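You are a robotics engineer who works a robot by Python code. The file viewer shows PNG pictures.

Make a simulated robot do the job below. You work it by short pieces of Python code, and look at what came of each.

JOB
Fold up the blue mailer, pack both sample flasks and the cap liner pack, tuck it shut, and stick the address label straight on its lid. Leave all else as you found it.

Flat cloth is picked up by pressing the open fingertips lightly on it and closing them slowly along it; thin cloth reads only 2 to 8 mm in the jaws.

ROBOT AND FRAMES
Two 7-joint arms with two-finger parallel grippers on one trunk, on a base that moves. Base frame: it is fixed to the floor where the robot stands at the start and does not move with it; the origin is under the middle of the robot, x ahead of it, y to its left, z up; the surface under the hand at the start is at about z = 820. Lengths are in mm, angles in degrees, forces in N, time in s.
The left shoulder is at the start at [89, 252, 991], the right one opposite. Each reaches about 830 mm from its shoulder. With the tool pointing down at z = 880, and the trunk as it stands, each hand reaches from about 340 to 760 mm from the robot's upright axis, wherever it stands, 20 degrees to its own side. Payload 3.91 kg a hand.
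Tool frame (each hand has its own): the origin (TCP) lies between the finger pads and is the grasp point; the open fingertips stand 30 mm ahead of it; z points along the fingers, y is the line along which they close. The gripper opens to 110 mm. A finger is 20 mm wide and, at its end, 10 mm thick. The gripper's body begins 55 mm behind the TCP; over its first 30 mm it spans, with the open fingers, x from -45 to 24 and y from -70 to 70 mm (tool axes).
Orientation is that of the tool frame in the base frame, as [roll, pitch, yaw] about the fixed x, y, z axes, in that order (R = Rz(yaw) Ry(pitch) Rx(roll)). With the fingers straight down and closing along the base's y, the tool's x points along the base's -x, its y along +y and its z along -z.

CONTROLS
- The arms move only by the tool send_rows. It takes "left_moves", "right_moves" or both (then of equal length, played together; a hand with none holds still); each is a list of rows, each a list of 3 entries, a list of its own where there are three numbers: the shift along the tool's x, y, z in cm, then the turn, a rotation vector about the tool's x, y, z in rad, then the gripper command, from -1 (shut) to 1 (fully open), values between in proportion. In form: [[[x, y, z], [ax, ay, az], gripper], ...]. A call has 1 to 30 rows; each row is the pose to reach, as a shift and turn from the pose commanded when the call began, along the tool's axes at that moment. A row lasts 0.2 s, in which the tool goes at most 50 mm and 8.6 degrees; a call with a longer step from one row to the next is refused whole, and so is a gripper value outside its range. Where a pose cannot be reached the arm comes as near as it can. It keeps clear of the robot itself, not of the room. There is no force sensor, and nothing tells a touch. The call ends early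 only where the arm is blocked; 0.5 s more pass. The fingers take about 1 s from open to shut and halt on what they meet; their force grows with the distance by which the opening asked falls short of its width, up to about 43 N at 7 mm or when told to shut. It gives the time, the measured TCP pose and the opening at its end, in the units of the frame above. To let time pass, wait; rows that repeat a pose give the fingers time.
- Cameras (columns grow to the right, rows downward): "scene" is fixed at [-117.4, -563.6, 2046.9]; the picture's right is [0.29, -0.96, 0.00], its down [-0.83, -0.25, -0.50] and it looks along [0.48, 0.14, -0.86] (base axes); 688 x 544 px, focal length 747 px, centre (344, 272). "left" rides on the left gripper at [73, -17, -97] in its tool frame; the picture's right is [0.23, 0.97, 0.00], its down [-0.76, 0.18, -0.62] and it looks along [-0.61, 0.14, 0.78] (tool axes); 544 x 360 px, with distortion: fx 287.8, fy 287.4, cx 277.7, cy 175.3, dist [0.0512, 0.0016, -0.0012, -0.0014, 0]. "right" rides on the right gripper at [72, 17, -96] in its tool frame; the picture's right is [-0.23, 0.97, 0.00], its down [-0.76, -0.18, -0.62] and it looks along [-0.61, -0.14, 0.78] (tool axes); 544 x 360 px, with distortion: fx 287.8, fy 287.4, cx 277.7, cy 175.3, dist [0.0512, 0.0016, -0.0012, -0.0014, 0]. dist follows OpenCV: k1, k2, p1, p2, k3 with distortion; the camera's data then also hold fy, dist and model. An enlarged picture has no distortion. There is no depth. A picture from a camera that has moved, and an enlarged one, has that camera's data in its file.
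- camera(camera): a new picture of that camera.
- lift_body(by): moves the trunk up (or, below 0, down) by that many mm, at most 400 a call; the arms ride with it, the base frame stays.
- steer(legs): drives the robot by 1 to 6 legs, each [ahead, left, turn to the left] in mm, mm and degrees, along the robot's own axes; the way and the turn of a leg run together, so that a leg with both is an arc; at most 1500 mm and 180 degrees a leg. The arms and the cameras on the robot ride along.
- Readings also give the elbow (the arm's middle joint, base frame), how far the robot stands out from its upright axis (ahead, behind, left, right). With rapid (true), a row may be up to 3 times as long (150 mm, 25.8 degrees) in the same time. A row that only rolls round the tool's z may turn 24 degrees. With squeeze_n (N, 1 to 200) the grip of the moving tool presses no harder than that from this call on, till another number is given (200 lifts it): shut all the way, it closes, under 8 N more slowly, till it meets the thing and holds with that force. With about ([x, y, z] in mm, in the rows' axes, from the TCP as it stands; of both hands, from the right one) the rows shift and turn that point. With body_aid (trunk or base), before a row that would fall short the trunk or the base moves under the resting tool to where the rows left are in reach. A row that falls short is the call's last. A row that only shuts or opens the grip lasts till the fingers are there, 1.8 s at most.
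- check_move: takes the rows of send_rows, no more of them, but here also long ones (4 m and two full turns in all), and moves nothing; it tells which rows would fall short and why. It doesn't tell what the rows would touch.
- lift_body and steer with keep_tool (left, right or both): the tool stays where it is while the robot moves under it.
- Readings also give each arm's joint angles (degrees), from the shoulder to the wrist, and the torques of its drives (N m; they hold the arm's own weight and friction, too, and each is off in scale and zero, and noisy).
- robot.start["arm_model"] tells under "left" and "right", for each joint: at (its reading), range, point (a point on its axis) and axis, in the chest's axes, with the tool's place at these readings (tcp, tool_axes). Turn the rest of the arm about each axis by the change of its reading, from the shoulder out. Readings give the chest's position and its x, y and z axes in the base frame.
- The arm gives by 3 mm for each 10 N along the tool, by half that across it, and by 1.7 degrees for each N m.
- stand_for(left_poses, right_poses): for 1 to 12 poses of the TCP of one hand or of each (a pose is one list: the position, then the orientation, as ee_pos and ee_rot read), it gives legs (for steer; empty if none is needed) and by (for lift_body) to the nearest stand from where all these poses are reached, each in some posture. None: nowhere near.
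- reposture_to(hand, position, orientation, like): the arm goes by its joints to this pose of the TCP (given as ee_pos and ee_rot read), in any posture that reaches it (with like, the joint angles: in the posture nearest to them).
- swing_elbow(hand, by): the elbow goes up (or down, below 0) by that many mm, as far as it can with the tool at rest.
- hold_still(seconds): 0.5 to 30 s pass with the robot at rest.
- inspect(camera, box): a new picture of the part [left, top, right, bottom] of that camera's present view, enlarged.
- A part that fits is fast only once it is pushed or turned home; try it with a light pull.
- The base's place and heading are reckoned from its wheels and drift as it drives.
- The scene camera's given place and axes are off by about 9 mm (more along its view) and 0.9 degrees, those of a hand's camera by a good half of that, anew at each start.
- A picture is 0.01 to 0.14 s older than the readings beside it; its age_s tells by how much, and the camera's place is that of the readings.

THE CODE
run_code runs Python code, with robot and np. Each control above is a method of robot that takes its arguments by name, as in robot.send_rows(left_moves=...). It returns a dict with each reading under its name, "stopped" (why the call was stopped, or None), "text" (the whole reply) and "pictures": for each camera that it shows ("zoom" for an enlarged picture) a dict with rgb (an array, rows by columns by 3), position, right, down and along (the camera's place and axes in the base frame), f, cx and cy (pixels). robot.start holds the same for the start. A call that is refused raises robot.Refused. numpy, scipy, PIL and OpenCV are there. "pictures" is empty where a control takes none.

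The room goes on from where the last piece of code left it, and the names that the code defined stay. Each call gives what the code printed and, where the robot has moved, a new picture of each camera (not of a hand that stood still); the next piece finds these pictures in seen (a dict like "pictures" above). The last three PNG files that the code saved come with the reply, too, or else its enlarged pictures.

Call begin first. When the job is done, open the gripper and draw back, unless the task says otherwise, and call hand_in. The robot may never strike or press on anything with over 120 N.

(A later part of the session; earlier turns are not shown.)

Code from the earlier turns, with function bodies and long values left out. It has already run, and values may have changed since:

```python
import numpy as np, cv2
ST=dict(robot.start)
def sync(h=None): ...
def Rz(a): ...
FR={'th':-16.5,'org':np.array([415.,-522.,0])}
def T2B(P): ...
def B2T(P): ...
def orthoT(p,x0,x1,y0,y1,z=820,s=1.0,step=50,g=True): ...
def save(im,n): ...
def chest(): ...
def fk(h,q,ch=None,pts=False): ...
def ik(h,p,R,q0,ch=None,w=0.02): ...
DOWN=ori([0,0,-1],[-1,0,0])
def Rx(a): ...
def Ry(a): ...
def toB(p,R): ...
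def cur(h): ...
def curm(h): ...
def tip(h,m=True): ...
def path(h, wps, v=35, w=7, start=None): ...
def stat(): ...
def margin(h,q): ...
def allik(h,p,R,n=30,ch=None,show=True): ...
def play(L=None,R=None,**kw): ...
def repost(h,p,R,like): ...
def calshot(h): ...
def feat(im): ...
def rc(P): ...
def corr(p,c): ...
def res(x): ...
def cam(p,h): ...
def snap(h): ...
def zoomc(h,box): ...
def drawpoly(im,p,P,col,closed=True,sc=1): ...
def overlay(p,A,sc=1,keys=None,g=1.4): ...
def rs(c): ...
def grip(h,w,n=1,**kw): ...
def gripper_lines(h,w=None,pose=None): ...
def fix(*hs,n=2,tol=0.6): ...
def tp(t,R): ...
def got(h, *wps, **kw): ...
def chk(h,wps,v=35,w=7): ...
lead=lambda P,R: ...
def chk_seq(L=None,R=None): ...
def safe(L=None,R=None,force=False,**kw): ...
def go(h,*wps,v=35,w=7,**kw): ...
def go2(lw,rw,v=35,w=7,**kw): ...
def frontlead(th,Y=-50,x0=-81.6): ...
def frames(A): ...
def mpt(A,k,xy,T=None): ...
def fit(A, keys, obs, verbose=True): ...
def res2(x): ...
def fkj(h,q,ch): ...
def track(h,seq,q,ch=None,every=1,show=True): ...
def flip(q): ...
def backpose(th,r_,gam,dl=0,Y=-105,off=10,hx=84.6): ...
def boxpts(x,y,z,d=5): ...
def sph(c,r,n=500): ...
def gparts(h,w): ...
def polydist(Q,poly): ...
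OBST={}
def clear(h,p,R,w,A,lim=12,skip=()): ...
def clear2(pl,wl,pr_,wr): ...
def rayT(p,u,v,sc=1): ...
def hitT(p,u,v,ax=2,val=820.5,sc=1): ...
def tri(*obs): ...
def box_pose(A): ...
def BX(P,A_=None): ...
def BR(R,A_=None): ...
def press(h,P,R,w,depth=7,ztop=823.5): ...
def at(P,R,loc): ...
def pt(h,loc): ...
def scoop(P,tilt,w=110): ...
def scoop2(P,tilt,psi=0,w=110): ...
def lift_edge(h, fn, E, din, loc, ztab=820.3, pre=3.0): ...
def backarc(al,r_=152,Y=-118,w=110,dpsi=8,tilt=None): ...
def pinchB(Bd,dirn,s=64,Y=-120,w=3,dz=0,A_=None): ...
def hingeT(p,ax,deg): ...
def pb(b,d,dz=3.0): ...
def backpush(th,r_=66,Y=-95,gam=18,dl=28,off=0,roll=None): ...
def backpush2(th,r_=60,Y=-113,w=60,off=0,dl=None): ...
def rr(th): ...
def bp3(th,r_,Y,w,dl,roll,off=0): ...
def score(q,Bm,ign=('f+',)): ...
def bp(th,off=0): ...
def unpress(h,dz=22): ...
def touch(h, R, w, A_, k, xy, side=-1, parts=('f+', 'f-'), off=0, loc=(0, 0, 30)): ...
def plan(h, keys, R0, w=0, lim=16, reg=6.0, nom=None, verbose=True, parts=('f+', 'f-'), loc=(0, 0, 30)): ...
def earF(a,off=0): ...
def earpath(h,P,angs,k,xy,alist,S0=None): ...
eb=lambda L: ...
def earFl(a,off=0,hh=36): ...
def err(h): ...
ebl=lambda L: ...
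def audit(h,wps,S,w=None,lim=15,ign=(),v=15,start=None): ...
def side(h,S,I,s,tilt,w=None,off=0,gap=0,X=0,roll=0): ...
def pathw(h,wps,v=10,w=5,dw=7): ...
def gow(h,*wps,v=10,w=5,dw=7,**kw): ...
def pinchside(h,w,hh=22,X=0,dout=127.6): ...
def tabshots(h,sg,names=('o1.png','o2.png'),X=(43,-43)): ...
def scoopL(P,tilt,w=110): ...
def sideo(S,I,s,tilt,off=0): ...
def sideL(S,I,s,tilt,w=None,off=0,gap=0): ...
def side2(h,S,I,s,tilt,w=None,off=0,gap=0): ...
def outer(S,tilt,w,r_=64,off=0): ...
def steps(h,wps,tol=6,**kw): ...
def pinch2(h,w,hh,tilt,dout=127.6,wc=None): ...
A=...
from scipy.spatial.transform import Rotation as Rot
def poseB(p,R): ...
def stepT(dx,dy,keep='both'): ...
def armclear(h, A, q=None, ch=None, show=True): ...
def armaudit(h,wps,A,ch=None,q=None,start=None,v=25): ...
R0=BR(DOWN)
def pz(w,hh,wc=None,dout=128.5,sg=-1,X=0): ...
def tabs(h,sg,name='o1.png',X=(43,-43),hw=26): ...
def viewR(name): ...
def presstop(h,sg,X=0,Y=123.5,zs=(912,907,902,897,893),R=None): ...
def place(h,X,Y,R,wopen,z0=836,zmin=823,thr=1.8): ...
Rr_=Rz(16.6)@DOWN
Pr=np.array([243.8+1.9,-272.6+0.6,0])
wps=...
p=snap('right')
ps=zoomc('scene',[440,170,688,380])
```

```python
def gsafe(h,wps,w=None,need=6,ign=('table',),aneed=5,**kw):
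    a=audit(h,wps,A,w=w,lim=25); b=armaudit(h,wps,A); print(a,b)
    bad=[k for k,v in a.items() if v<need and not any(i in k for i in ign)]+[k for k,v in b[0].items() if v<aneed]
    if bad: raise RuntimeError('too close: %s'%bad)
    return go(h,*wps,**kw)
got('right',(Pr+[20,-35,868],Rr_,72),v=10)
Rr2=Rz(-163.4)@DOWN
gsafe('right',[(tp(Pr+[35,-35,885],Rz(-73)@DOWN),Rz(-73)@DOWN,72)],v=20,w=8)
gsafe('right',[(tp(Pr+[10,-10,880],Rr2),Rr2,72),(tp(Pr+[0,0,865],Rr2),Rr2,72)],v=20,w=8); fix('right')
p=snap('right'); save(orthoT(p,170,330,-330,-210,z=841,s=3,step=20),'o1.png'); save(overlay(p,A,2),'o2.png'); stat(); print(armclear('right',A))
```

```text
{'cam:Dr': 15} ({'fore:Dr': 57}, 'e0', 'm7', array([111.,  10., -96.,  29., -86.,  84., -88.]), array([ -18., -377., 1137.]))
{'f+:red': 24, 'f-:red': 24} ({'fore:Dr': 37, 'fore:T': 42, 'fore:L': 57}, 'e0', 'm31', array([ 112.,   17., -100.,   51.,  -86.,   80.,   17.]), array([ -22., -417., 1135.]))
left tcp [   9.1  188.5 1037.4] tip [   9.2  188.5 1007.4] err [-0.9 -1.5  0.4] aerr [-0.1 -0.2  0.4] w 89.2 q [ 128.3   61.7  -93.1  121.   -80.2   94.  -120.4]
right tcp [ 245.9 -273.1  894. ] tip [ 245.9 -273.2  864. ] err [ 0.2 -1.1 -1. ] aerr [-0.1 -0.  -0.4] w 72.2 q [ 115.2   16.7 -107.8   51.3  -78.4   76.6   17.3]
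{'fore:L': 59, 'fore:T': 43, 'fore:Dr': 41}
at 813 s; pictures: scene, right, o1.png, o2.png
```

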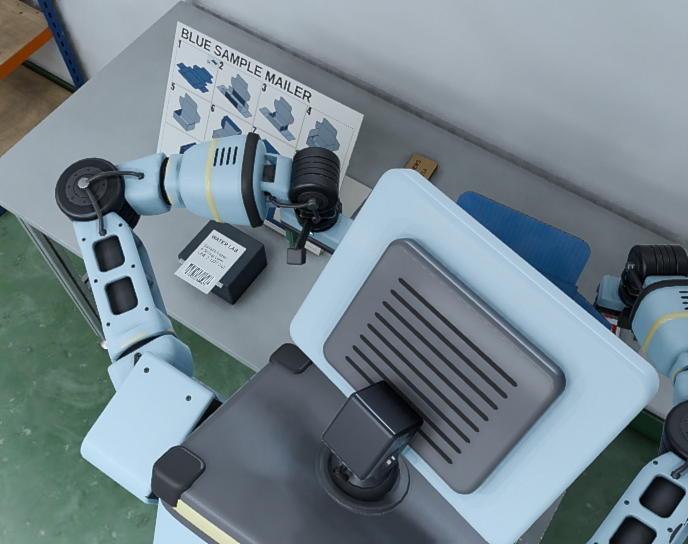

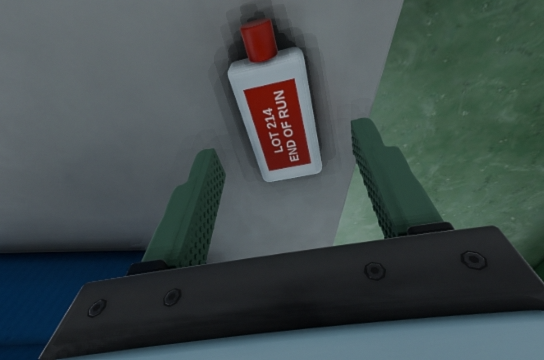

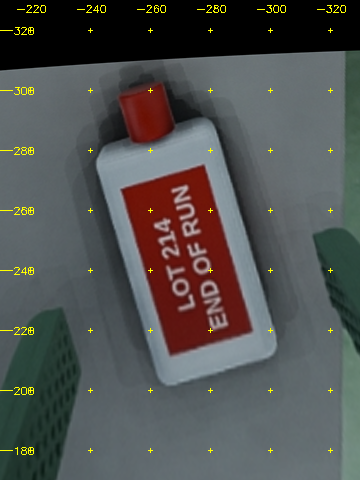

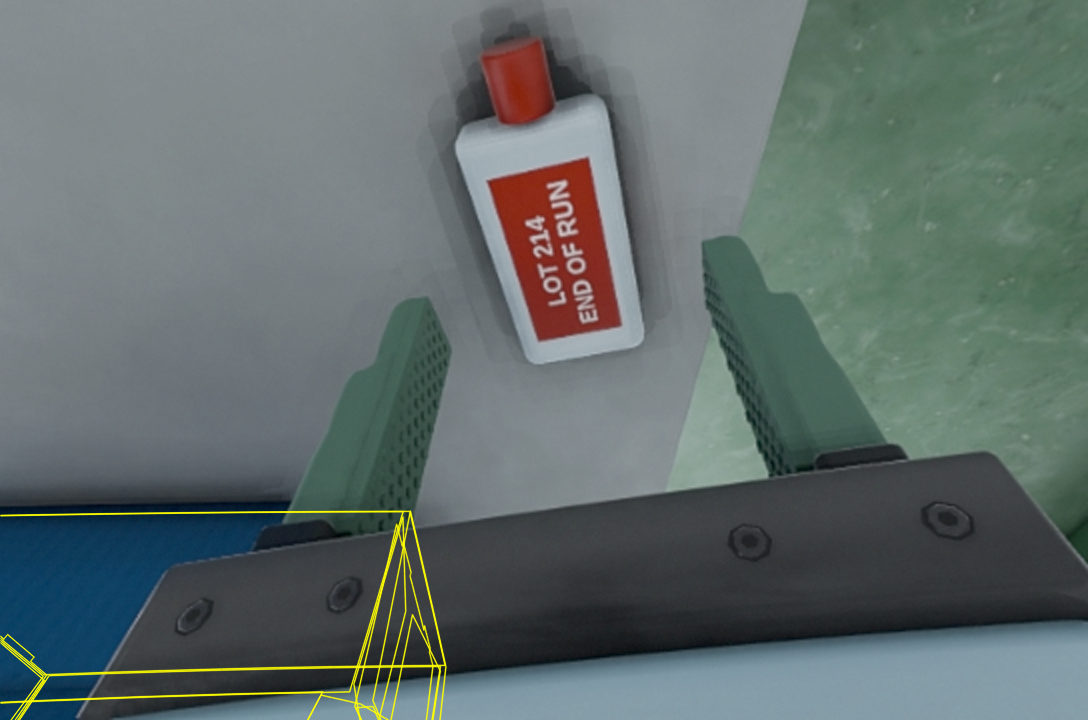

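```python
Pr=np.array([245.3,-271.8,0])
gsafe('right',[(tp(Pr+[0,0,848],Rr2),Rr2,72)],v=10); fix('right')
gsafe('right',[(tp(Pr+[0,0,828],Rr2),Rr2,72)],v=6); print(tip('right'),armclear('right',A))
grip('right',0,1,squeeze_n=20); grip('right',0,2); print('w',ST['right_grip_width'],tip('right'))
del OBST['red']
got('right',(Pr+[0,0,850],Rr2,0),v=8); got('right',(Pr+[20,-15,930],Rr2,0),v=15)
Rm=Rz(-80)@DOWN
gsafe('right',[(tp([280,-305,975],Rm),Rm,0)],w=44,v=20,w_=None) if False else None
go('right',(tp([280,-305,975],Rm),Rm,0),v=20,w=6)
go('right',(tp([275,-322,990],R0),R0,0),v=20,w=6)
wps=[(tp([120,-325,995],R0),R0,0),(tp([40,-290,985],R0),R0,0),(tp(BX([14,-60,950]),R0),R0,0)]
gsafe('right',wps,w=44,v=20); fix('right')
p=snap('right'); save(overlay(p,A,2,keys=('bot','F','B','Il','Ir','L')),'o1.png'); stat()
```

```text
{'f+:red': 16, 'f-:red': 16} ({'fore:L': 52, 'fore:T': 44, 'fore:Dr': 26}, 'e0', 'm39', array([ 113.,   16., -106.,   50.,  -80.,   76.,   17.]), array([ -21., -412., 1138.]))
{'f+:table': 8, 'f+:red': 14, 'f-:table': 8, 'f-:red': 15} ({'fore:L': 48, 'fore:T': 47, 'fore:Dr': 12}, 'e0', 'm39', array([ 111.,   16., -106.,   49.,  -81.,   74.,   16.]), array([ -21., -407., 1126.]))
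[ 243.9 -271.7  827.7] {'fore:L': 48, 'fore:T': 47, 'fore:Dr': 12}
w 43.3 [ 244.2 -272.   827.5]
{'f+:Dr': 21} ({}, 'e0', 'm18', array([ 125.,   23., -100.,  109.,  -83.,   82.,  -97.]), array([ -33., -447., 1212.]))
Traceback (most recent call last):
  File "code140", line 12, in <module>
    gsafe('right',wps,w=44,v=20); fix('right')
                                  ~~~^^^^^^^^^
  File "code19", line 6, in fix
    want=CMD[h]; m=meas(h)
                   ~~~~^^^
  File "code5", line 11, in meas
    def meas(h): return np.array(ST[h+'_ee_pos'],float),Rm(ST[h+'_ee_rot'])
                                                        ~~^^^^^^^^^^^^^^^^^
TypeError: 'numpy.ndarray' object is not callable
at 832 s; pictures: scene, right
```

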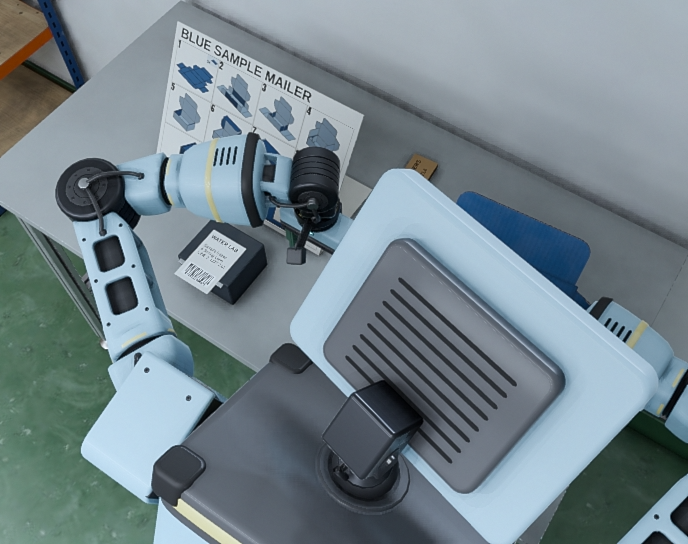

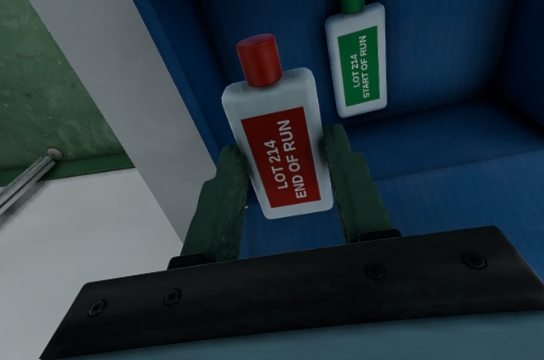

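```python
def Rm(e): return Rot.from_euler('xyz',e,degrees=True).as_matrix()
import types,dis
mine={'RB','Rl','Rv','R0','Rg','z','p','o','R_','pl','pz','wl','ok','im','tabs','place','Pg','Pr','Pv','z2','ps','wps','w_','r','R','P','X','e','a','b','u','v','f','h','Rr_','Rr2','im1','im2','dz','zz','nm','kw','pos','RR'}
for n,fn in list(globals().items()):
    if isinstance(fn,types.FunctionType) and fn.__globals__ is globals():
        g={i.argval for i in dis.get_instructions(fn) if i.opname=='LOAD_GLOBAL'}&mine
        if g: print(n,g)
fix('right')
p=snap('right'); save(overlay(p,A,2,keys=('bot','F','B','Il','Ir','L')),'o1.png'); stat()
```

```text
pz {'R0'}
rs {'pz'}
poseB {'RB'}
viewR {'Pv', 'Rv', 'tabs'}
presstop {'R0'}
left tcp [   9.2  188.7 1037.3] tip [   9.3  188.6 1007.3] err [-0.8 -1.3  0.3] aerr [-0.1 -0.2  0.6] w 89.2 q [ 128.5   61.7  -93.   121.   -80.    94.2 -120.4]
right tcp [  18.  -145.3  979.6] tip [  18.  -145.2  949.6] err [-0.3 -0.2 -0.4] aerr [0.1 0.1 0.3] w 43.3 q [125.4  22.6 -99.4 109.4 -82.5  81.7 -97.2]
at 833 s; pictures: scene, right, o1.png
```

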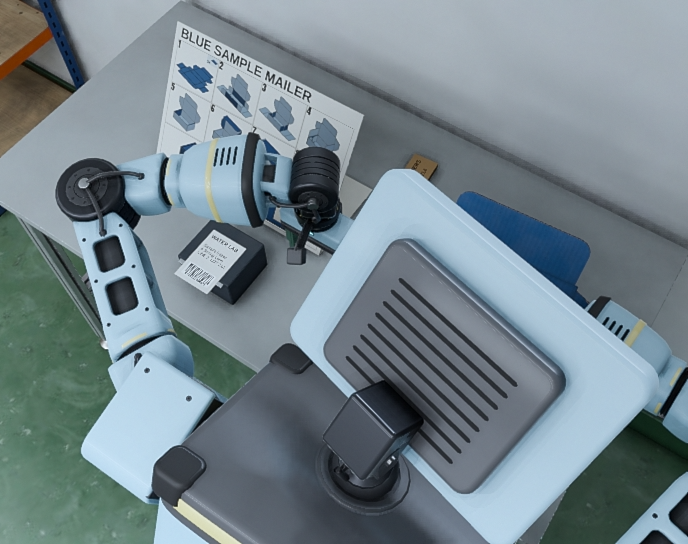

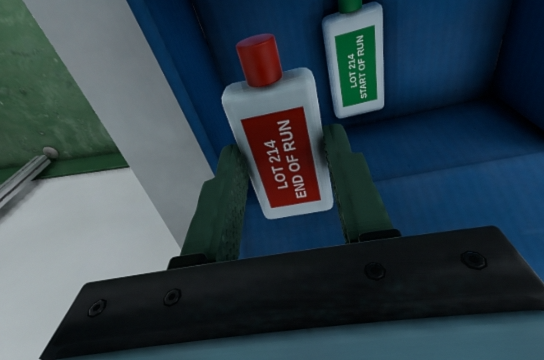

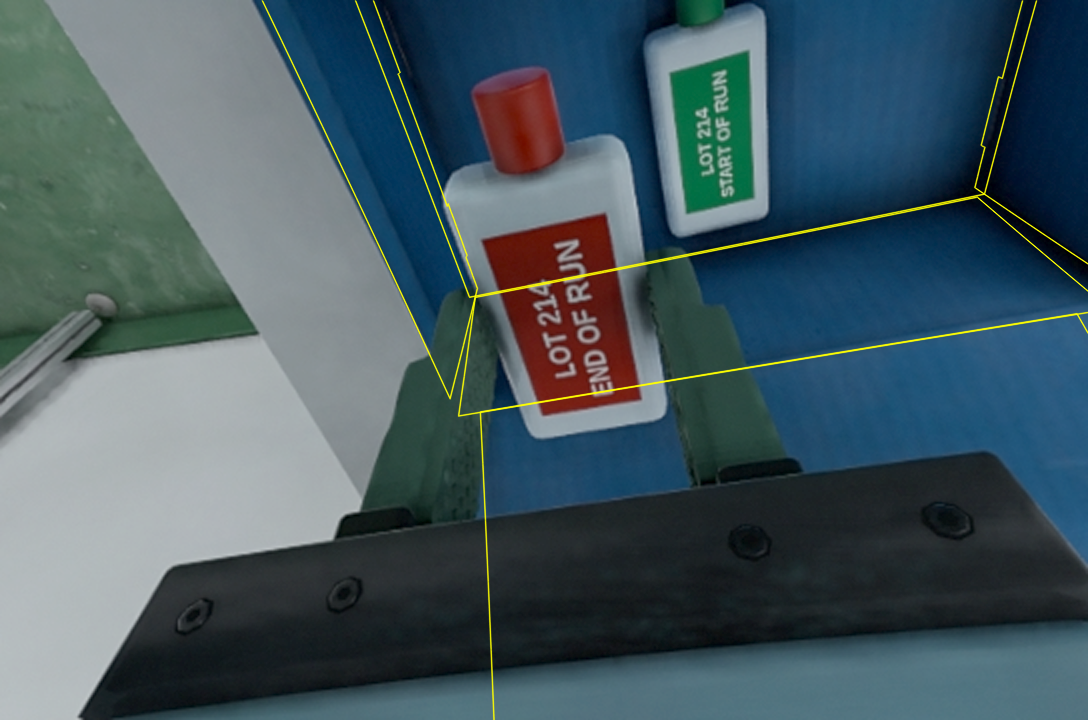

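```python
c=np.array([hitT(p,u,v,2,844,2) for u,v in ((670,71),(749,51),(751,197),(686,213))]); print(c.round(1),c.mean(0), BX([20,-2,844]))
d=(c[2]+c[3]-c[0]-c[1]); print(np.degrees(np.arctan2(d[1],d[0])))
for u,v in ((264,0),(432,350),(383,0),(405,60)): print(hitT(p,u,v,2,906 if u in(264,432) else 823.5,2))
```

```text
[[ -8.4 -99.  844. ]
 [ -9.7 -70.1 844. ]
 [ 47.8 -67.1 844. ]
 [ 50.2 -94.9 844. ]] [ 20.  -82.8 844. ] [ 21.5 -86.9 844. ]
3.551886751288081
[ -57.8 -210.8  906. ]
[  60.  -203.9  906. ]
[ -46.6 -203.   823.5]
[ -25.8 -201.9  823.5]
at 833 s; pictures: none, as the robot has not moved
```

```python
A.update(x=0.3,y=-81.7,yaw=3.4); R0=BR(DOWN)
place('right',18,-63,R0,53,z0=838,zmin=826)
p=snap('right'); save(overlay(p,A,2,keys=('bot','F','B','Il','Ir','L')),'o1.png'); stat()
```

```text
{'f-:EBr': 10}
836 837.7 [0.1 0.7 1.7]
834 834.6 [ 0.9 -0.6  0.6]
832 834.2 [-0.  -0.4  2.2]
left tcp [   9.2  188.6 1037.3] tip [   9.3  188.6 1007.3] err [-0.8 -1.4  0.3] aerr [ 0.  -0.2  0.4] w 89.2 q [ 128.4   61.7  -93.   121.   -80.    94.2 -120.4]
right tcp [  21.4 -143.8  988.2] tip [  21.6 -143.5  958.2] err [-0.6  0.1 -1. ] aerr [ 0.  -0.1  0. ] w 53.3 q [126.   22.7 -98.6 109.1 -81.9  82.3 -98. ]
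at 844 s; pictures: scene, right, o1.png
```

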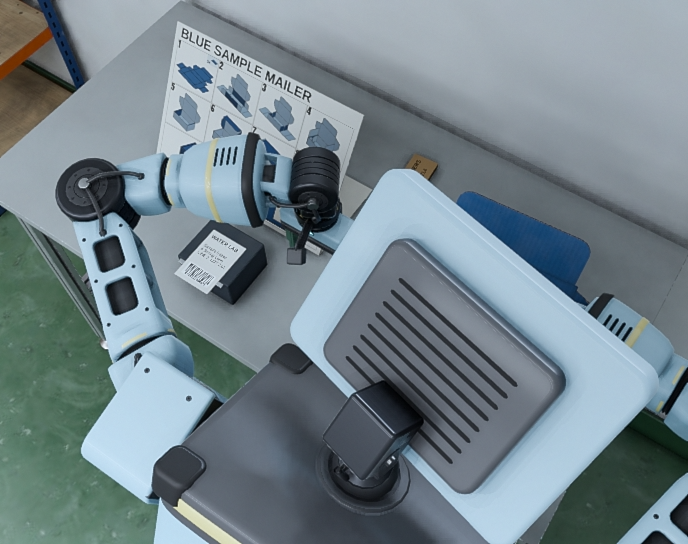

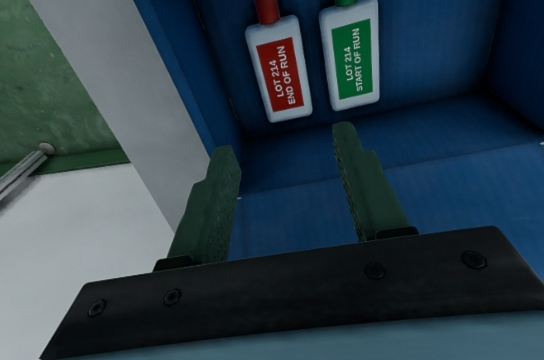

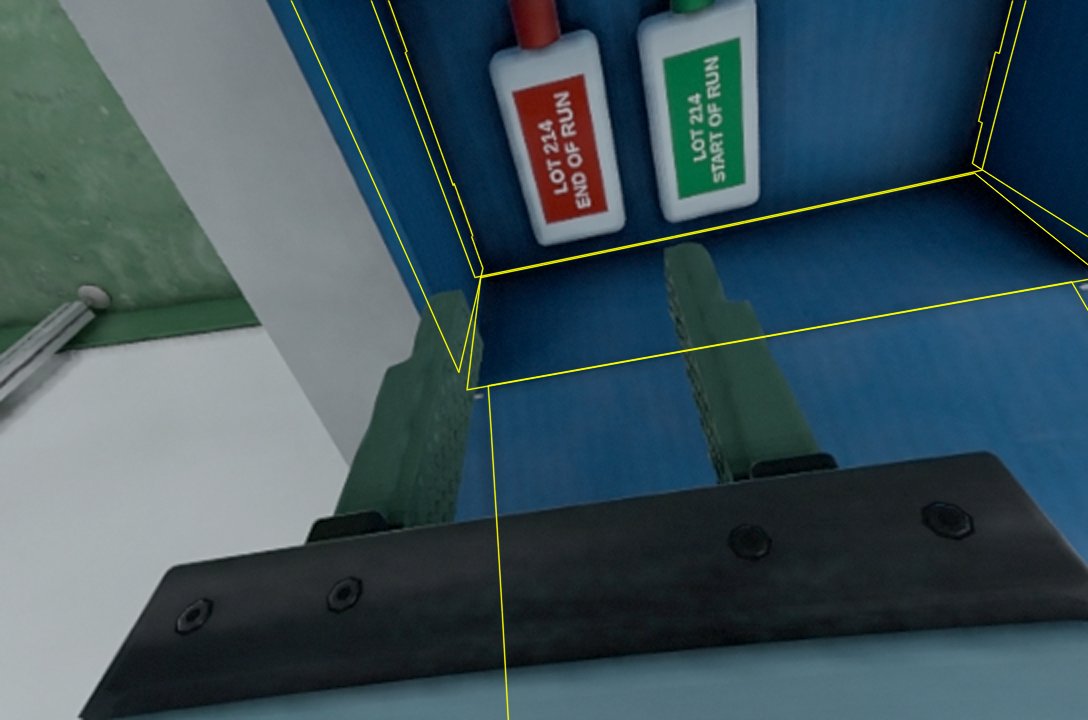

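```python
gsafe('right',[(np.array([0,-230,1030.]),R0,90),(np.array([0,-360,1030.]),R0,90)],v=25)
Rt=Ry(-25)@DOWN
gsafe('left',[(np.array([90,170,1030.]),Rt,110)],v=20)
pA=snap('left'); save(cv2.resize(pA['rgb'],None,fx=2,fy=2,interpolation=cv2.INTER_CUBIC),'o1.png')
print(armaudit('left',[(np.array([250,165,1010.]),Ry(-15)@DOWN,110)],A), audit('left',[(np.array([250,165,1010.]),Ry(-15)@DOWN,110)],A,lim=50)); print(B2T(np.array(ST['left_elbow'])))
```

```text
{} ({}, 'e0', 'm20', array([ 132.,   60.,  -97.,  124.,  -79.,   91., -120.]), array([-164., -621., 1207.]))
{'f-:Dl': 16} ({}, 'e0', 'm22', array([ 125.,   59.,  -93.,  122., -105.,   80., -116.]), array([-160.,  428., 1188.]))
({}, 'e0', 'm28', array([ 121.,   35.,  -93.,   72.,  -94.,   79., -143.]), array([ -64.,  323., 1183.])) {'f-:Dl': -1, 'f+:card': 29, 'body:Dl': 41, 'body:card': 31}
[-160.6  426.5 1186. ]
at 848 s; pictures: scene, right, left, o1.png
```

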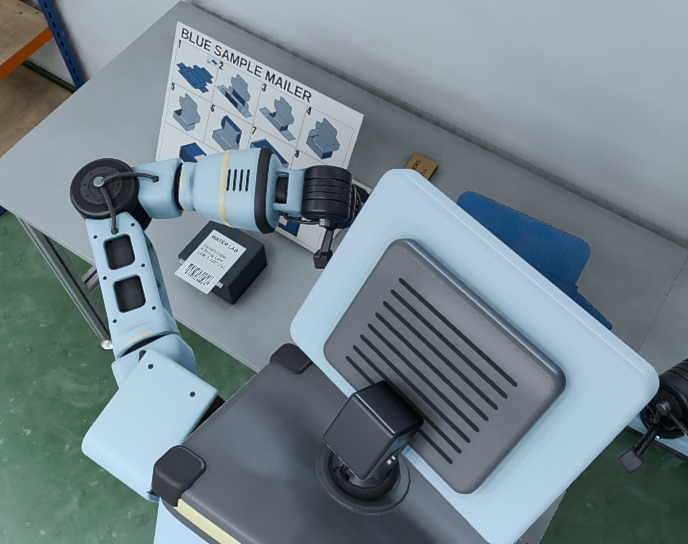

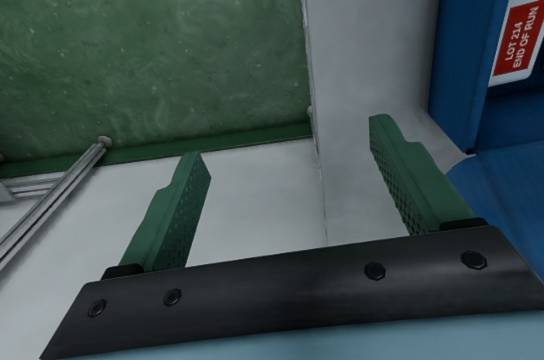

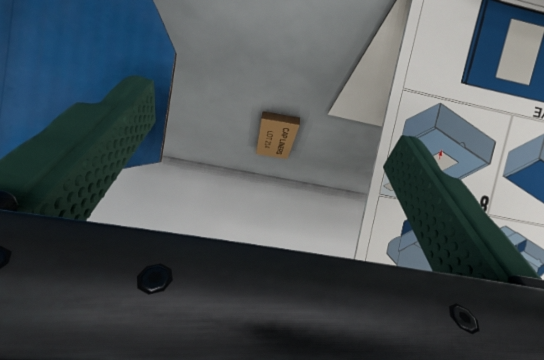

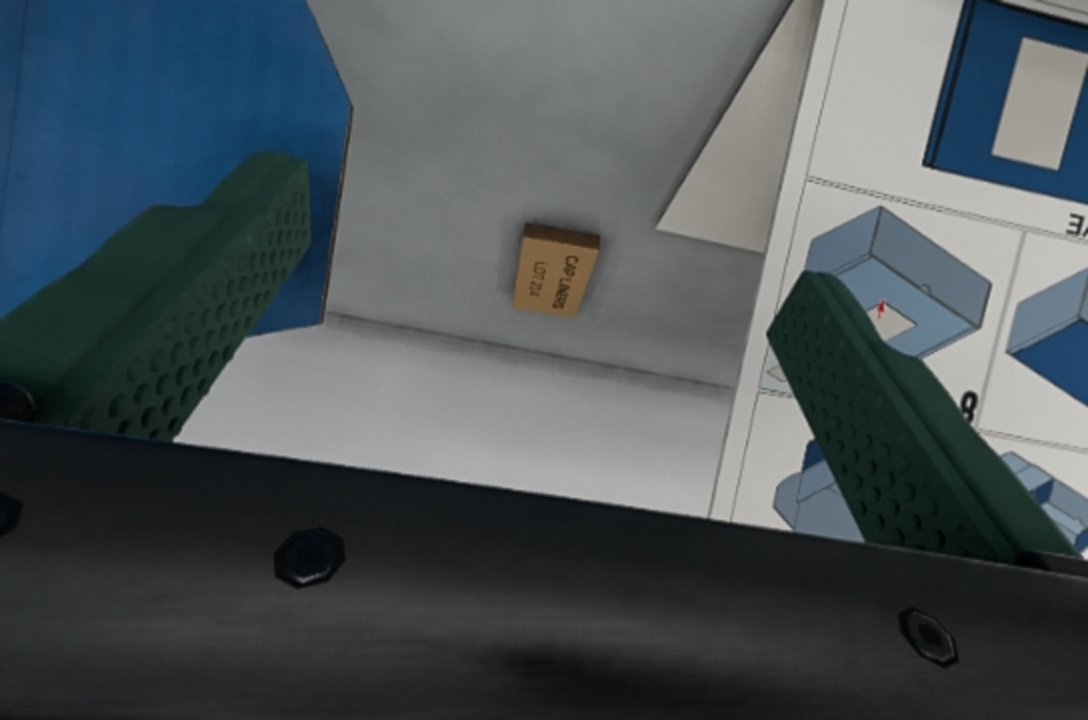

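```python
grip('left',70,3)
gsafe('left',[(np.array([130,180,1075.]),Rt,70),(np.array([250,175,1050.]),Ry(-12)@DOWN,70)],v=20,need=12,aneed=15)
pB=snap('left'); save(cv2.resize(pB['rgb'],None,fx=2,fy=2,interpolation=cv2.INTER_CUBIC),'o1.png'); print(B2T(np.array(ST['left_elbow'])),armclear('left',A))
```

```text
{'f-:Dl': 19} ({}, 'e0', 'm25', array([ 125.,   33.,  -93.,   66.,  -90.,   85., -147.]), array([ -62.,  316., 1204.]))
[ -63.2  318.3 1203.9] {}
at 854 s; pictures: scene, left, o1.png
```

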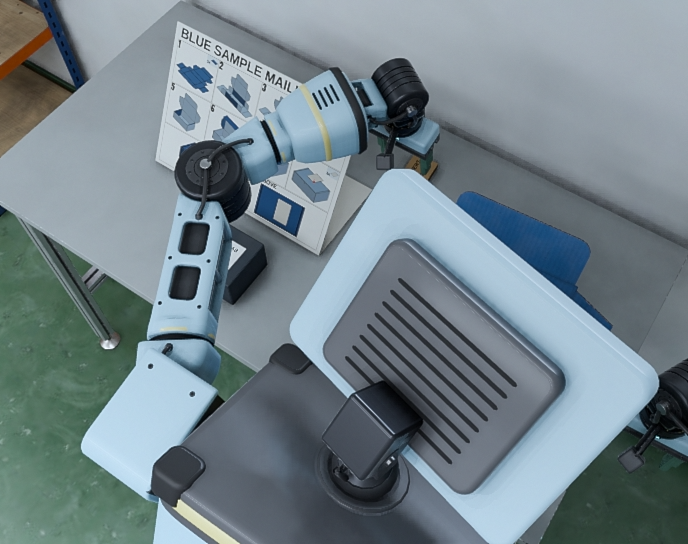

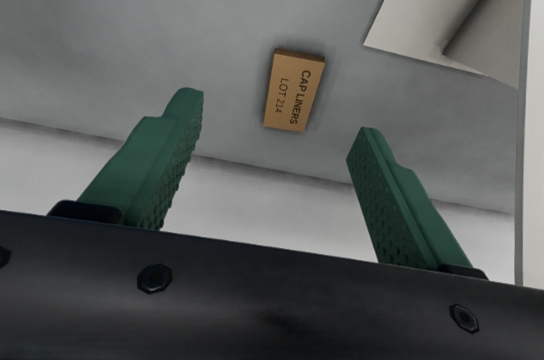

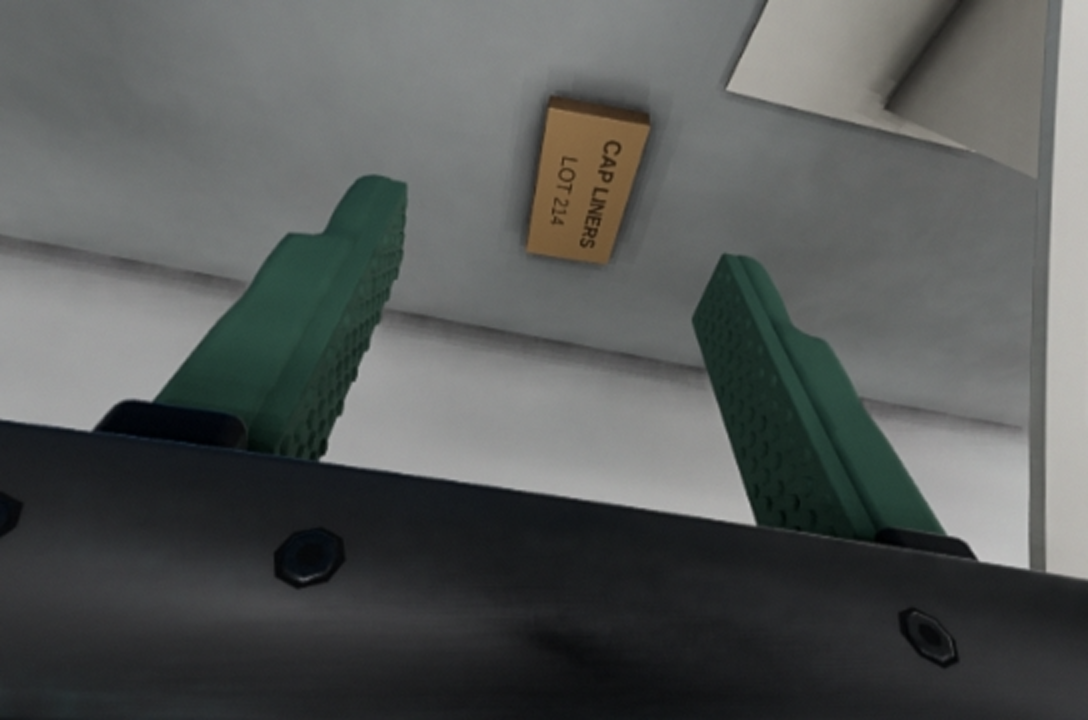

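```python
C=[]
for a,b in (((521,238),(547,107)),((599,249),(650,126)),((576,316),(608,264)),((513,306),(527,252)),((524,223),(550,96)),((657,229),(726,91))):
    X,e=tri((pA,*a,2),(pB,*b,2)); print(X.round(1),round(e,1)); C.append(X)
for zt in (836,):
    c=np.array([hitT(pB,*b,2,zt,2) for b in ((547,107),(650,126),(608,264),(527,252))]); print(c.round(1),c.mean(0))
print(hitT(pB,550,96,2,820.5,2),hitT(pB,726,91,2,820.5,2),hitT(pB,885,108,2,823,2), hitT(pB,400,312,2,820.5,2))
for uv in ((1050,0),(1040,180),(1030,560)): print('card edge if Y=266',hitT(pB,*uv,1,266,2).round())
for uv in ((822,0),(770,230),(712,510)): print('card edge A',hitT(pA,*uv,1,266,2).round())
```

```text
[319.8 173.5 834.7] 0.3
[318.4 229.5 830.8] 0.3
[420.1 237.5 828. ] 0.6
[424.3 182.1 827.8] 0.4
[321.1 174.3 820.3] 0.0
[296.  263.9 821. ] 0.7
[[319.1 173.1 836. ]
 [315.8 227.9 836. ]
 [413.2 234.7 836. ]
 [417.2 181.  836. ]] [366.3 204.2 836. ]
[320.9 174.3 820.5] [296.1 263.3 820.5] [284.7 345.6 823. ] [516.4  98.1 820.5]
card edge if Y=266 [197. 266. 978.]
card edge if Y=266 [ 218.  266. 1013.]
card edge if Y=266 [ 257.  266. 1079.]
card edge A [120. 266. 843.]
card edge A [166. 266. 922.]
card edge A [ 226.  266. 1027.]
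at 854 s; pictures: none, as the robot has not moved
```

```python
OBST['card']=(np.array([186.5,476,950.]),OBST['card'][1],np.array([4,210,153.]))
OBST['cardfoot']=(np.array([200,476,823.]),np.eye(3),np.array([97,212,3.]))
def chest_for(X,Y,hd,dz=0):
    z=1143.8+dz; fx=45.6-0.207*dz; bow=26.9-0.066*dz
    Rh=Rz(hd); c=T2B(np.array([X,Y,0.])+Rh@np.array([fx,0,0])+[0,0,z]); return c,Rz(FR['th'])@Rh@Ry(bow)
print(chest_for(-408.1,-91.6,0.3),chest())
def bestpost(h,p,R,ch,seeds):
    out=[]
    for q0 in seeds:
        q,e=ik(h,*toB(p,R),q0,ch,w=0.05)
        if e<1.5:
            c=armclear(h,A,q,ch); P=fk(h,q,ch,pts=True)[2]
            out.append((min(list(c.values())+[70]),np.round(q),np.round(B2T(P[3])),c,round(margin(h,q))))
    return out
seeds=[[120,20,-95,60,-85,85,-130],[140,5,-130,60,-50,70,-130],[150,0,-140,60,-35,65,-120],[100,10,-70,60,-100,90,-130]]
for st in ((-310,-60,0,0),(-330,-70,-20,0),(-340,-110,-25,0),(-330,-70,-20,80),(-340,-110,-25,80),(-350,-150,-30,60)):
    for tl in (0,12):
        Rq=Rz(4.3)@Ry(-tl)@DOWN; P=tp([352,203.3,824],Rq)
        o_=bestpost('left',P,Rq,chest_for(*st),seeds)
        print(st,tl,clear('left',P,Rq,75,A,lim=40))
        for x in o_: print('    ',x)
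```

```text
(array([  21.8, -490.4, 1143.8]), array([[ 0.9,  0.3,  0.4],
       [-0.2,  1. , -0.1],
       [-0.5,  0. ,  0.9]])) (array([  14.1, -492.3, 1165.6]), array([[ 0.9,  0.3,  0.4],
       [-0.3,  1. , -0.1],
       [-0.4, -0. ,  0.9]]))
(-310, -60, 0, 0) 0 {'f+:table': 4, 'f-:table': 4}
     (-33, array([ 111.,   25.,  -98.,   50.,  -87.,   79., -150.]), array([  66.,  305., 1101.]), {'fore:card': -33}, 22)
     (-21, array([ 125.,   19., -134.,   50.,  -55.,   65., -156.]), array([  75.,  279., 1158.]), {'fore:card': -21}, 13)
     (-15, array([ 128.,   15., -145.,   50.,  -44.,   62., -159.]), array([  78.,  264., 1171.]), {'fore:card': -15}, 2)
     (-34, array([ 102.,   24.,  -75.,   50., -106.,   88., -152.]), array([  60.,  302., 1062.]), {'fore:card': -34}, 20)
(-310, -60, 0, 0) 12 {'f+:table': 1, 'f-:table': 1, 'wrist:card': 29}
     (-31, array([ 113.,   33., -100.,   69.,  -97.,   68., -137.]), array([  46.,  351., 1108.]), {'fore:card': -31}, 35)
     (-17, array([ 132.,   23., -140.,   69.,  -65.,   47., -141.]), array([  62.,  306., 1194.]), {'fore:card': -17}, 7)
     (-14, array([ 134.,   21., -145.,   69.,  -60.,   45., -143.]), array([  63.,  297., 1202.]), {'fore:card': -14}, 2)
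     (-34, array([  99.,   33.,  -74.,   69., -114.,   80., -141.]), array([  36.,  349., 1050.]), {'fore:card': -34}, 31)
(-330, -70, -20, 0) 0 {'f+:table': 4, 'f-:table': 4}
     (-47, array([ 113.,   61., -100.,   74.,  -88.,   76., -143.]), array([  86.,  341., 1116.]), {'fore:card': -47}, 29)
     (-29, array([ 138.,   52., -145.,   74.,  -64.,   59., -147.]), array([ 102.,  308., 1191.]), {'fore:card': -29}, 2)
     (-29, array([ 138.,   52., -145.,   74.,  -64.,   59., -147.]), array([ 102.,  308., 1191.]), {'fore:card': -29}, 2)
     (-50, array([  93.,   60.,  -69.,   74., -101.,   87., -143.]), array([  77.,  342., 1067.]), {'fore:card': -50}, 28)
(-330, -70, -20, 0) 12 {'f+:table': 1, 'f-:table': 1, 'wrist:card': 29}
     (-37, array([ 113.,   67., -101.,   88., -100.,   67., -132.]), array([  62.,  370., 1119.]), {'fore:card': -37}, 40)
     (-27, array([ 142.,   59., -145.,   88.,  -84.,   50., -131.]), array([  80.,  342., 1193.]), {'fore:card': -27}, 2)
     (-27, array([ 142.,   59., -145.,   88.,  -84.,   50., -131.]), array([  80.,  342., 1193.]), {'fore:card': -27}, 2)
     (-40, array([  90.,   67.,  -70.,   88., -109.,   76., -135.]), array([  53.,  372., 1073.]), {'fore:card': -40}, 37)
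(-340, -110, -25, 0) 0 {'f+:table': 4, 'f-:table': 4}
     (-35, array([ 113.,   72., -101.,   74.,  -87.,   76., -148.]), array([  74.,  313., 1119.]), {'fore:card': -35}, 24)
     (-25, array([ 141.,   64., -145.,   74.,  -69.,   62., -151.]), array([  88.,  291., 1178.]), {'fore:card': -25}, 2)
     (-25, array([ 141.,   64., -145.,   74.,  -69.,   62., -151.]), array([  88.,  291., 1178.]), {'fore:card': -25}, 2)
     (-37, array([  90.,   71.,  -69.,   74.,  -97.,   83., -149.]), array([  67.,  315., 1084.]), {'fore:card': -37}, 23)
(-340, -110, -25, 0) 12 {'f+:table': 1, 'f-:table': 1, 'wrist:card': 29}
     (-28, array([ 113.,   78., -102.,   88.,  -98.,   65., -139.]), array([  45.,  342., 1122.]), {'fore:card': -28}, 33)
     (-23, array([ 146.,   73., -145.,   88.,  -88.,   55., -138.]), array([  58.,  328., 1170.]), {'fore:card': -23}, 2)
     (-23, array([ 146.,   73., -145.,   88.,  -88.,   55., -138.]), array([  58.,  328., 1170.]), {'fore:card': -23}, 2)
     (-30, array([  89.,   78.,  -73.,   88., -103.,   70., -140.]), array([  40.,  344., 1098.]), {'fore:card': -30}, 32)
(-330, -70, -20, 80) 0 {'f+:table': 4, 'f-:table': 4}
     (-34, array([  99.,   53., -102.,   62.,  -86.,   67., -147.]), array([  89.,  312., 1163.]), {'fore:card': -34}, 25)
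     (-14, array([ 118.,   45., -144.,   62.,  -57.,   52., -153.]), array([ 111.,  276., 1222.]), {'fore:card': -14}, 3)
     (-13, array([ 119.,   45., -145.,   62.,  -56.,   51., -154.]), array([ 111.,  274., 1224.]), {'fore:card': -13}, 2)
     (-36, array([  83.,   53.,  -73.,   62., -102.,   77., -148.]), array([  74.,  316., 1118.]), {'fore:card': -36}, 24)
(-330, -70, -20, 80) 12 {'f+:table': 1, 'f-:table': 1, 'wrist:card': 29}
     (-28, array([ 101.,   60., -106.,   77.,  -99.,   56., -133.]), array([  69.,  345., 1173.]), {'fore:card': -28}, 39)
     (-18, array([ 123.,   51., -145.,   77.,  -80.,   39., -133.]), array([  95.,  308., 1236.]), {'fore:card': -18}, 2)
     (-18, array([ 123.,   51., -145.,   77.,  -80.,   39., -133.]), array([  95.,  308., 1236.]), {'fore:card': -18}, 2)
     (-31, array([  81.,   60.,  -75.,   77., -111.,   66., -136.]), array([  52.,  351., 1125.]), {'fore:card': -31}, 36)
(-340, -110, -25, 80) 0 {'f+:table': 4, 'f-:table': 4}
     (-23, array([  98.,   64., -103.,   62.,  -83.,   65., -153.]), array([  83.,  285., 1170.]), {'fore:card': -23}, 19)
     (-8, array([ 120.,   56., -145.,   62.,  -58.,   52., -158.]), array([ 105.,  255., 1221.]), {'fore:card': -8}, 2)
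     (-8, array([ 120.,   56., -145.,   62.,  -58.,   52., -158.]), array([ 105.,  255., 1221.]), {'fore:card': -8}, 2)
     (-26, array([  80.,   63.,  -72.,   62.,  -97.,   74., -153.]), array([  70.,  291., 1132.]), {'fore:card': -26}, 19)
(-340, -110, -25, 80) 12 {'f+:table': 1, 'f-:table': 1, 'wrist:card': 29}
     (-20, array([ 101.,   71., -108.,   77.,  -96.,   53., -139.]), array([  59.,  318., 1182.]), {'fore:card': -20}, 33)
     (-13, array([ 125.,   64., -145.,   77.,  -81.,   40., -140.]), array([  82.,  292., 1229.]), {'fore:card': -13}, 2)
     (-13, array([ 125.,   64., -145.,   77.,  -81.,   40., -140.]), array([  82.,  292., 1229.]), {'fore:card': -13}, 2)
     (-22, array([  78.,   71.,  -77.,   77., -105.,   60., -141.]), array([  46.,  324., 1147.]), {'fore:card': -22}, 31)
(-350, -150, -30, 60) 0 {'f+:table': 4, 'f-:table': 4}
     (-14, array([ 101.,   75., -104.,   64.,  -81.,   66., -158.]), array([  74.,  258., 1166.]), {'fore:card': -14}, 14)
     (-5, array([ 127.,   69., -145.,   64.,  -63.,   56., -162.]), array([  91.,  239., 1204.]), {'fore:card': -5}, 2)
     (-5, array([ 127.,   69., -145.,   64.,  -63.,   56., -162.]), array([  91.,  239., 1204.]), {'fore:card': -5}, 2)
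     (-16, array([  80.,   75.,  -74.,   64.,  -90.,   72., -158.]), array([  65.,  263., 1140.]), {'fore:card': -16}, 14)
(-350, -150, -30, 60) 12 {'f+:table': 1, 'f-:table': 1, 'wrist:card': 29}
     (-12, array([ 104.,   82., -108.,   78.,  -93.,   53., -147.]), array([  45.,  290., 1175.]), {'fore:card': -12}, 25)
     (-10, array([ 133.,   79., -145.,   78.,  -85.,   47., -147.]), array([  56.,  279., 1202.]), {'fore:card': -10}, 2)
     (-10, array([ 133.,   79., -145.,   78.,  -85.,   47., -147.]), array([  57.,  279., 1202.]), {'fore:card': -10}, 2)
     (-13, array([  81.,   83.,  -81.,   78.,  -96.,   56., -147.]), array([  39.,  293., 1161.]), {'fore:card': -13}, 25)
at 854 s; pictures: none, as the robot has not moved
```

```python
seeds=[[108,15,-90,45,-92,82,-140],[125,15,-115,50,-70,75,-140]]
for st in ((-310,300,0,20),(-310,360,0,20),(-310,420,0,20),(-340,360,0,20),(-340,420,0,20),(-340,300,10,20),(-340,360,15,20)):
    for tl in (0,12):
        Rq=Rz(4.3)@Ry(-tl)@DOWN; P=tp([355,203.5,824],Rq)
        o_=bestpost('right',P,Rq,chest_for(*st),seeds)
        print(st,tl,clear('right',P,Rq,75,A,lim=40))
        for x in o_: print('    ',x)
```

```text
(-310, 300, 0, 20) 0 {'f+:table': 4, 'f-:table': 4}
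     (7, array([ 106.,   -0.,  -92.,   29.,  -93.,   80., -155.]), array([  77.,   80., 1097.]), {'upper:L': 43, 'upper:T': 44, 'upper:Dl': 38, 'fore:L': 21, 'fore:T': 19, 'fore:Dl': 7, 'fore:card': 37}, 17)
     (23, array([ 111.,   -2., -115.,   29.,  -70.,   74., -156.]), array([  79.,   85., 1117.]), {'upper:L': 55, 'upper:T': 52, 'upper:Dl': 53, 'fore:L': 32, 'fore:T': 24, 'fore:Dl': 23, 'fore:card': 36}, 16)
(-310, 300, 0, 20) 12 {'f+:table': 1, 'f-:table': 1, 'wrist:card': 30}
     (-22, array([ 106.,   12.,  -94.,   57., -103.,   71., -137.]), array([  76.,    7., 1097.]), {'upper:L': 38, 'upper:T': 37, 'upper:Dl': 43, 'fore:L': -15, 'fore:T': -22, 'fore:Dl': -11, 'fore:card': 28}, 35)
     (-7, array([ 117.,    9., -119.,   57.,  -81.,   58., -136.]), array([  83.,   22., 1150.]), {'upper:L': 70, 'upper:T': 54, 'fore:L': 21, 'fore:T': -7, 'fore:Dl': 26, 'fore:card': 28}, 28)
(-310, 360, 0, 20) 0 {'f+:table': 4, 'f-:table': 4}
     (8, array([ 106.,   10.,  -92.,   39.,  -93.,   80., -155.]), array([  77.,   80., 1098.]), {'upper:L': 43, 'upper:T': 44, 'upper:Dl': 39, 'fore:L': 21, 'fore:T': 19, 'fore:Dl': 8, 'fore:card': 38}, 17)
     (26, array([ 113.,    8., -116.,   39.,  -71.,   72., -156.]), array([  82.,   87., 1129.]), {'upper:L': 62, 'upper:T': 56, 'upper:Dl': 62, 'fore:L': 40, 'fore:T': 26, 'fore:Dl': 32, 'fore:card': 35}, 16)
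(-310, 360, 0, 20) 12 {'f+:table': 1, 'f-:table': 1, 'wrist:card': 30}
     (-11, array([ 106.,   21.,  -94.,   62., -103.,   70., -140.]), array([  66.,   19., 1098.]), {'upper:L': 46, 'upper:T': 46, 'upper:Dl': 48, 'fore:L': -8, 'fore:T': -11, 'fore:Dl': -8, 'fore:card': 28}, 32)
     (4, array([ 118.,   17., -120.,   62.,  -82.,   57., -139.]), array([  76.,   36., 1155.]), {'upper:T': 62, 'fore:L': 29, 'fore:T': 4, 'fore:Dl': 31, 'fore:card': 27}, 27)
(-310, 420, 0, 20) 0 {'f+:table': 4, 'f-:table': 4}
     (12, array([ 106.,   18.,  -92.,   44.,  -93.,   80., -158.]), array([  71.,   96., 1099.]), {'upper:L': 56, 'upper:T': 57, 'upper:Dl': 45, 'fore:L': 33, 'fore:T': 32, 'fore:Dl': 12, 'fore:card': 34}, 14)
     (31, array([ 114.,   16., -116.,   44.,  -71.,   71., -159.]), array([  77.,  104., 1134.]), {'fore:L': 52, 'fore:T': 40, 'fore:Dl': 39, 'fore:card': 31}, 13)
(-310, 420, 0, 20) 12 {'f+:table': 1, 'f-:table': 1, 'wrist:card': 30}
     (-3, array([ 105.,   28.,  -93.,   65., -102.,   69., -145.]), array([  53.,   40., 1099.]), {'upper:L': 57, 'upper:T': 58, 'upper:Dl': 58, 'fore:L': 6, 'fore:T': 5, 'fore:Dl': -3, 'fore:card': 27}, 27)
     (19, array([ 119.,   24., -120.,   65.,  -82.,   56., -144.]), array([  64.,   55., 1158.]), {'fore:L': 38, 'fore:T': 19, 'fore:Dl': 35, 'fore:card': 26}, 27)
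(-340, 360, 0, 20) 0 {'f+:table': 4, 'f-:table': 4}
(-340, 360, 0, 20) 12 {'f+:table': 1, 'f-:table': 1, 'wrist:card': 30}
     (-1, array([ 106.,   15.,  -93.,   49., -100.,   69., -148.]), array([  44.,   54., 1097.]), {'upper:L': 65, 'upper:T': 66, 'upper:Dl': 64, 'fore:L': 15, 'fore:T': 15, 'fore:Dl': -1, 'fore:card': 27}, 24)
     (25, array([ 115.,   12., -118.,   49.,  -78.,   59., -148.]), array([  50.,   65., 1139.]), {'fore:L': 35, 'fore:T': 25, 'fore:Dl': 26, 'fore:card': 26}, 24)
(-340, 420, 0, 20) 0 {'f+:table': 4, 'f-:table': 4}
(-340, 420, 0, 20) 12 {'f+:table': 1, 'f-:table': 1, 'wrist:card': 30}
     (3, array([ 105.,   22.,  -92.,   52.,  -99.,   69., -152.]), array([  35.,   73., 1098.]), {'fore:L': 28, 'fore:T': 29, 'fore:Dl': 3, 'fore:card': 25}, 20)
     (24, array([ 116.,   19., -118.,   52.,  -78.,   58., -152.]), array([  43.,   84., 1142.]), {'fore:L': 47, 'fore:T': 38, 'fore:Dl': 30, 'fore:card': 24}, 20)
(-340, 300, 10, 20) 0 {'f+:table': 4, 'f-:table': 4}
     (-5, array([ 106.,   17.,  -91.,   42.,  -93.,   80., -149.]), array([  91.,   52., 1098.]), {'upper:L': 26, 'upper:T': 24, 'upper:Dl': 27, 'fore:L': 2, 'fore:T': -5, 'fore:Dl': 2, 'fore:card': 43}, 23)
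     (5, array([ 114.,   15., -116.,   42.,  -70.,   71., -150.]), array([  96.,   61., 1133.]), {'upper:L': 50, 'upper:T': 37, 'upper:Dl': 54, 'fore:L': 27, 'fore:T': 5, 'fore:Dl': 29, 'fore:card': 40}, 22)
(-340, 300, 10, 20) 12 {'f+:table': 1, 'f-:table': 1, 'wrist:card': 30}
     (-31, array([ 106.,   26.,  -93.,   63., -103.,   71., -134.]), array([  85.,   -3., 1100.]), {'upper:L': 32, 'upper:T': 31, 'upper:Dl': 42, 'fore:L': -18, 'fore:T': -31, 'fore:Dl': -12, 'fore:card': 28}, 38)
     (-11, array([ 119.,   22., -121.,   63.,  -82.,   57., -133.]), array([  93.,   15., 1159.]), {'upper:T': 49, 'fore:L': 24, 'fore:T': -11, 'fore:Dl': 31, 'fore:card': 28}, 26)
(-340, 360, 15, 20) 0 {'f+:table': 4, 'f-:table': 4}
     (-16, array([ 105.,   36.,  -91.,   59.,  -93.,   79., -146.]), array([ 100.,   40., 1103.]), {'upper:L': 22, 'upper:T': 17, 'upper:Dl': 25, 'fore:L': -2, 'fore:T': -16, 'fore:Dl': 2, 'fore:card': 45}, 26)
     (4, array([ 118.,   33., -119.,   59.,  -73.,   68., -148.]), array([ 108.,   55., 1153.]), {'upper:L': 61, 'upper:T': 35, 'upper:Dl': 66, 'fore:L': 38, 'fore:T': 4, 'fore:Dl': 43, 'fore:card': 42}, 24)
(-340, 360, 15, 20) 12 {'f+:table': 1, 'f-:table': 1, 'wrist:card': 30}
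     (-29, array([ 105.,   43.,  -93.,   75., -104.,   70., -134.]), array([  85.,   -1., 1104.]), {'upper:L': 35, 'upper:T': 33, 'upper:Dl': 44, 'fore:L': -15, 'fore:T': -29, 'fore:Dl': -8, 'fore:card': 28}, 38)
     (-6, array([ 122.,   39., -123.,   75.,  -86.,   55., -133.]), array([  97.,   19., 1170.]), {'upper:T': 51, 'fore:L': 33, 'fore:T': -6, 'fore:Dl': 39, 'fore:card': 28}, 24)
at 854 s; pictures: none, as the robot has not moved
```

```python
gsafe('left',[(np.array([130,185,1085.]),Ry(-12)@DOWN,70),(np.array([-20,190,1060.]),DOWN,70)],v=25,need=12,aneed=15)
gsafe('right',[(np.array([-10,-350,1060.]),DOWN,80)],v=25)
stepT(0,250,keep=None); stepT(0,262,keep=None)
stat(); print(B2T(np.array(ST['right_elbow'])),B2T(np.array(ST['left_elbow'])),armclear('right',A),armclear('left',A))
```

```text
{} ({}, 'e0', 'm18', array([ 134.,   64.,  -94.,  126.,  -76.,   96., -119.]), array([-191.,  444., 1212.]))
{} ({}, 'e0', 'm19', array([ 135.,   59.,  -96.,  125.,  -75.,   94., -114.]), array([-163., -617., 1222.]))
step 0 250 t 2.8 None axis [-410.1  153.4] -16.5 []
step 0 262 t 2.8 None axis [-407.8  418.4] -16.7 []
left tcp [ -16.9  704.  1061.2] tip [ -16.8  703.9 1031.2] err [0. 0. 0.] aerr [0. 0. 0.] w 70.1 q [ 127.1   64.5  -85.7  125.6  -76.8   99.2 -117.7]
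right tcp [ -12.1  164.1 1063.3] tip [ -12.1  163.9 1033.3] err [0. 0. 0.] aerr [0. 0. 0.] w 79.8 q [ 135.6   58.7  -96.   124.6  -74.7   93.8 -113.9]
[-164.6 -102.6 1223.1] [-184.4  957.2 1195.3] {} {}
at 863 s; pictures: scene, right, left
```

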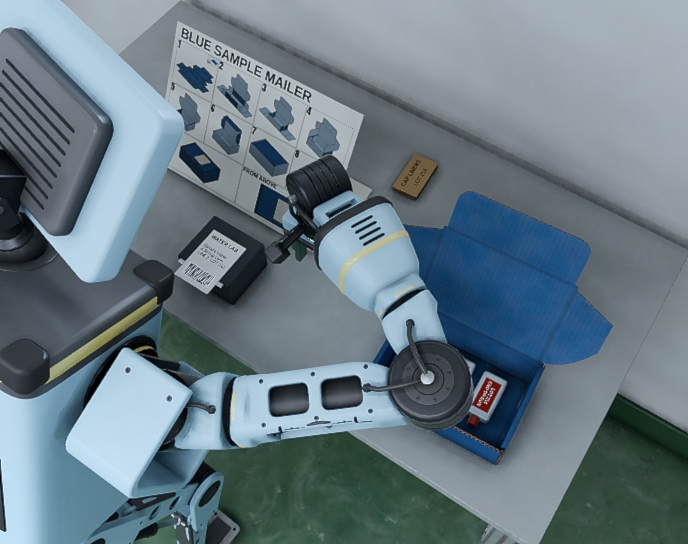

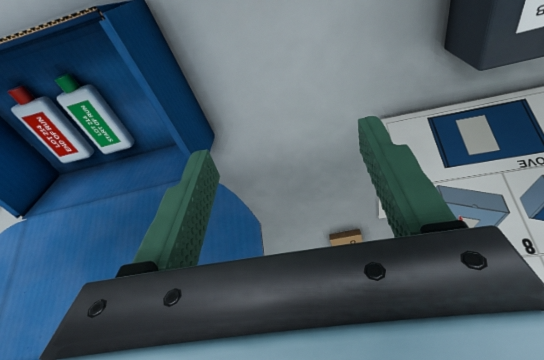

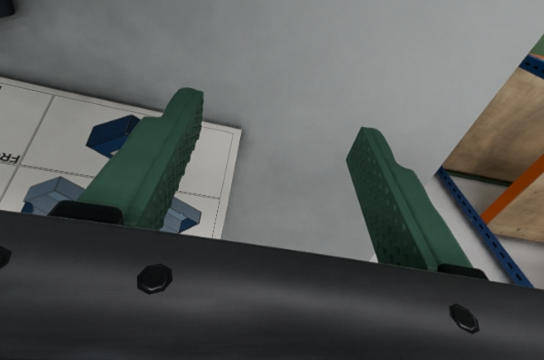

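```python
go('right',(np.array([10,185,1075.]),DOWN,75),v=25)
stepT(50,0,keep=None); stepT(48,0,keep=None)
gsafe('right',[(np.array([120,185,1075.]),Ry(-15)@DOWN,75)],v=20)
pA=snap('right'); im=overlay(pA,A,2); drawpoly(im,pA,np.array([[320,173,833],[317,228,833],[416,236,833],[420,181,833.]]),(255,0,0),sc=2); drawpoly(im,pA,np.array([[109,266,821],[264,266,1078],[264,686,1078],[109,686,821.]]),(255,0,0),sc=2); save(im,'o1.png'); stat()
```

```text
step 50 0 t 1.5 None axis [-359.   418.9] -16.7 []
step 48 0 t 1.5 None axis [-314.4  418.5] -17.0 []
{} ({}, 'e0', 'm18', array([ 135.,   56.,  -94.,  126.,  -87.,   89., -110.]), array([ -58.,  -94., 1230.]))
left tcp [  78.9  701.7 1061.8] tip [  79.   701.6 1031.8] err [ 0.4  1.2 -0.5] aerr [0. 0. 0.] w 70.1 q [ 127.1   64.5  -85.7  125.6  -76.8   99.2 -117.7]
right tcp [ 121.8  185.4 1075.7] tip [ 129.5  185.4 1046.7] err [1.8 0.4 0.7] aerr [ 0.   0.  -0.2] w 75.4 q [ 135.7   55.7  -93.9  126.   -86.7   88.7 -109.8]
at 868 s; pictures: scene, right, left, o1.png
```

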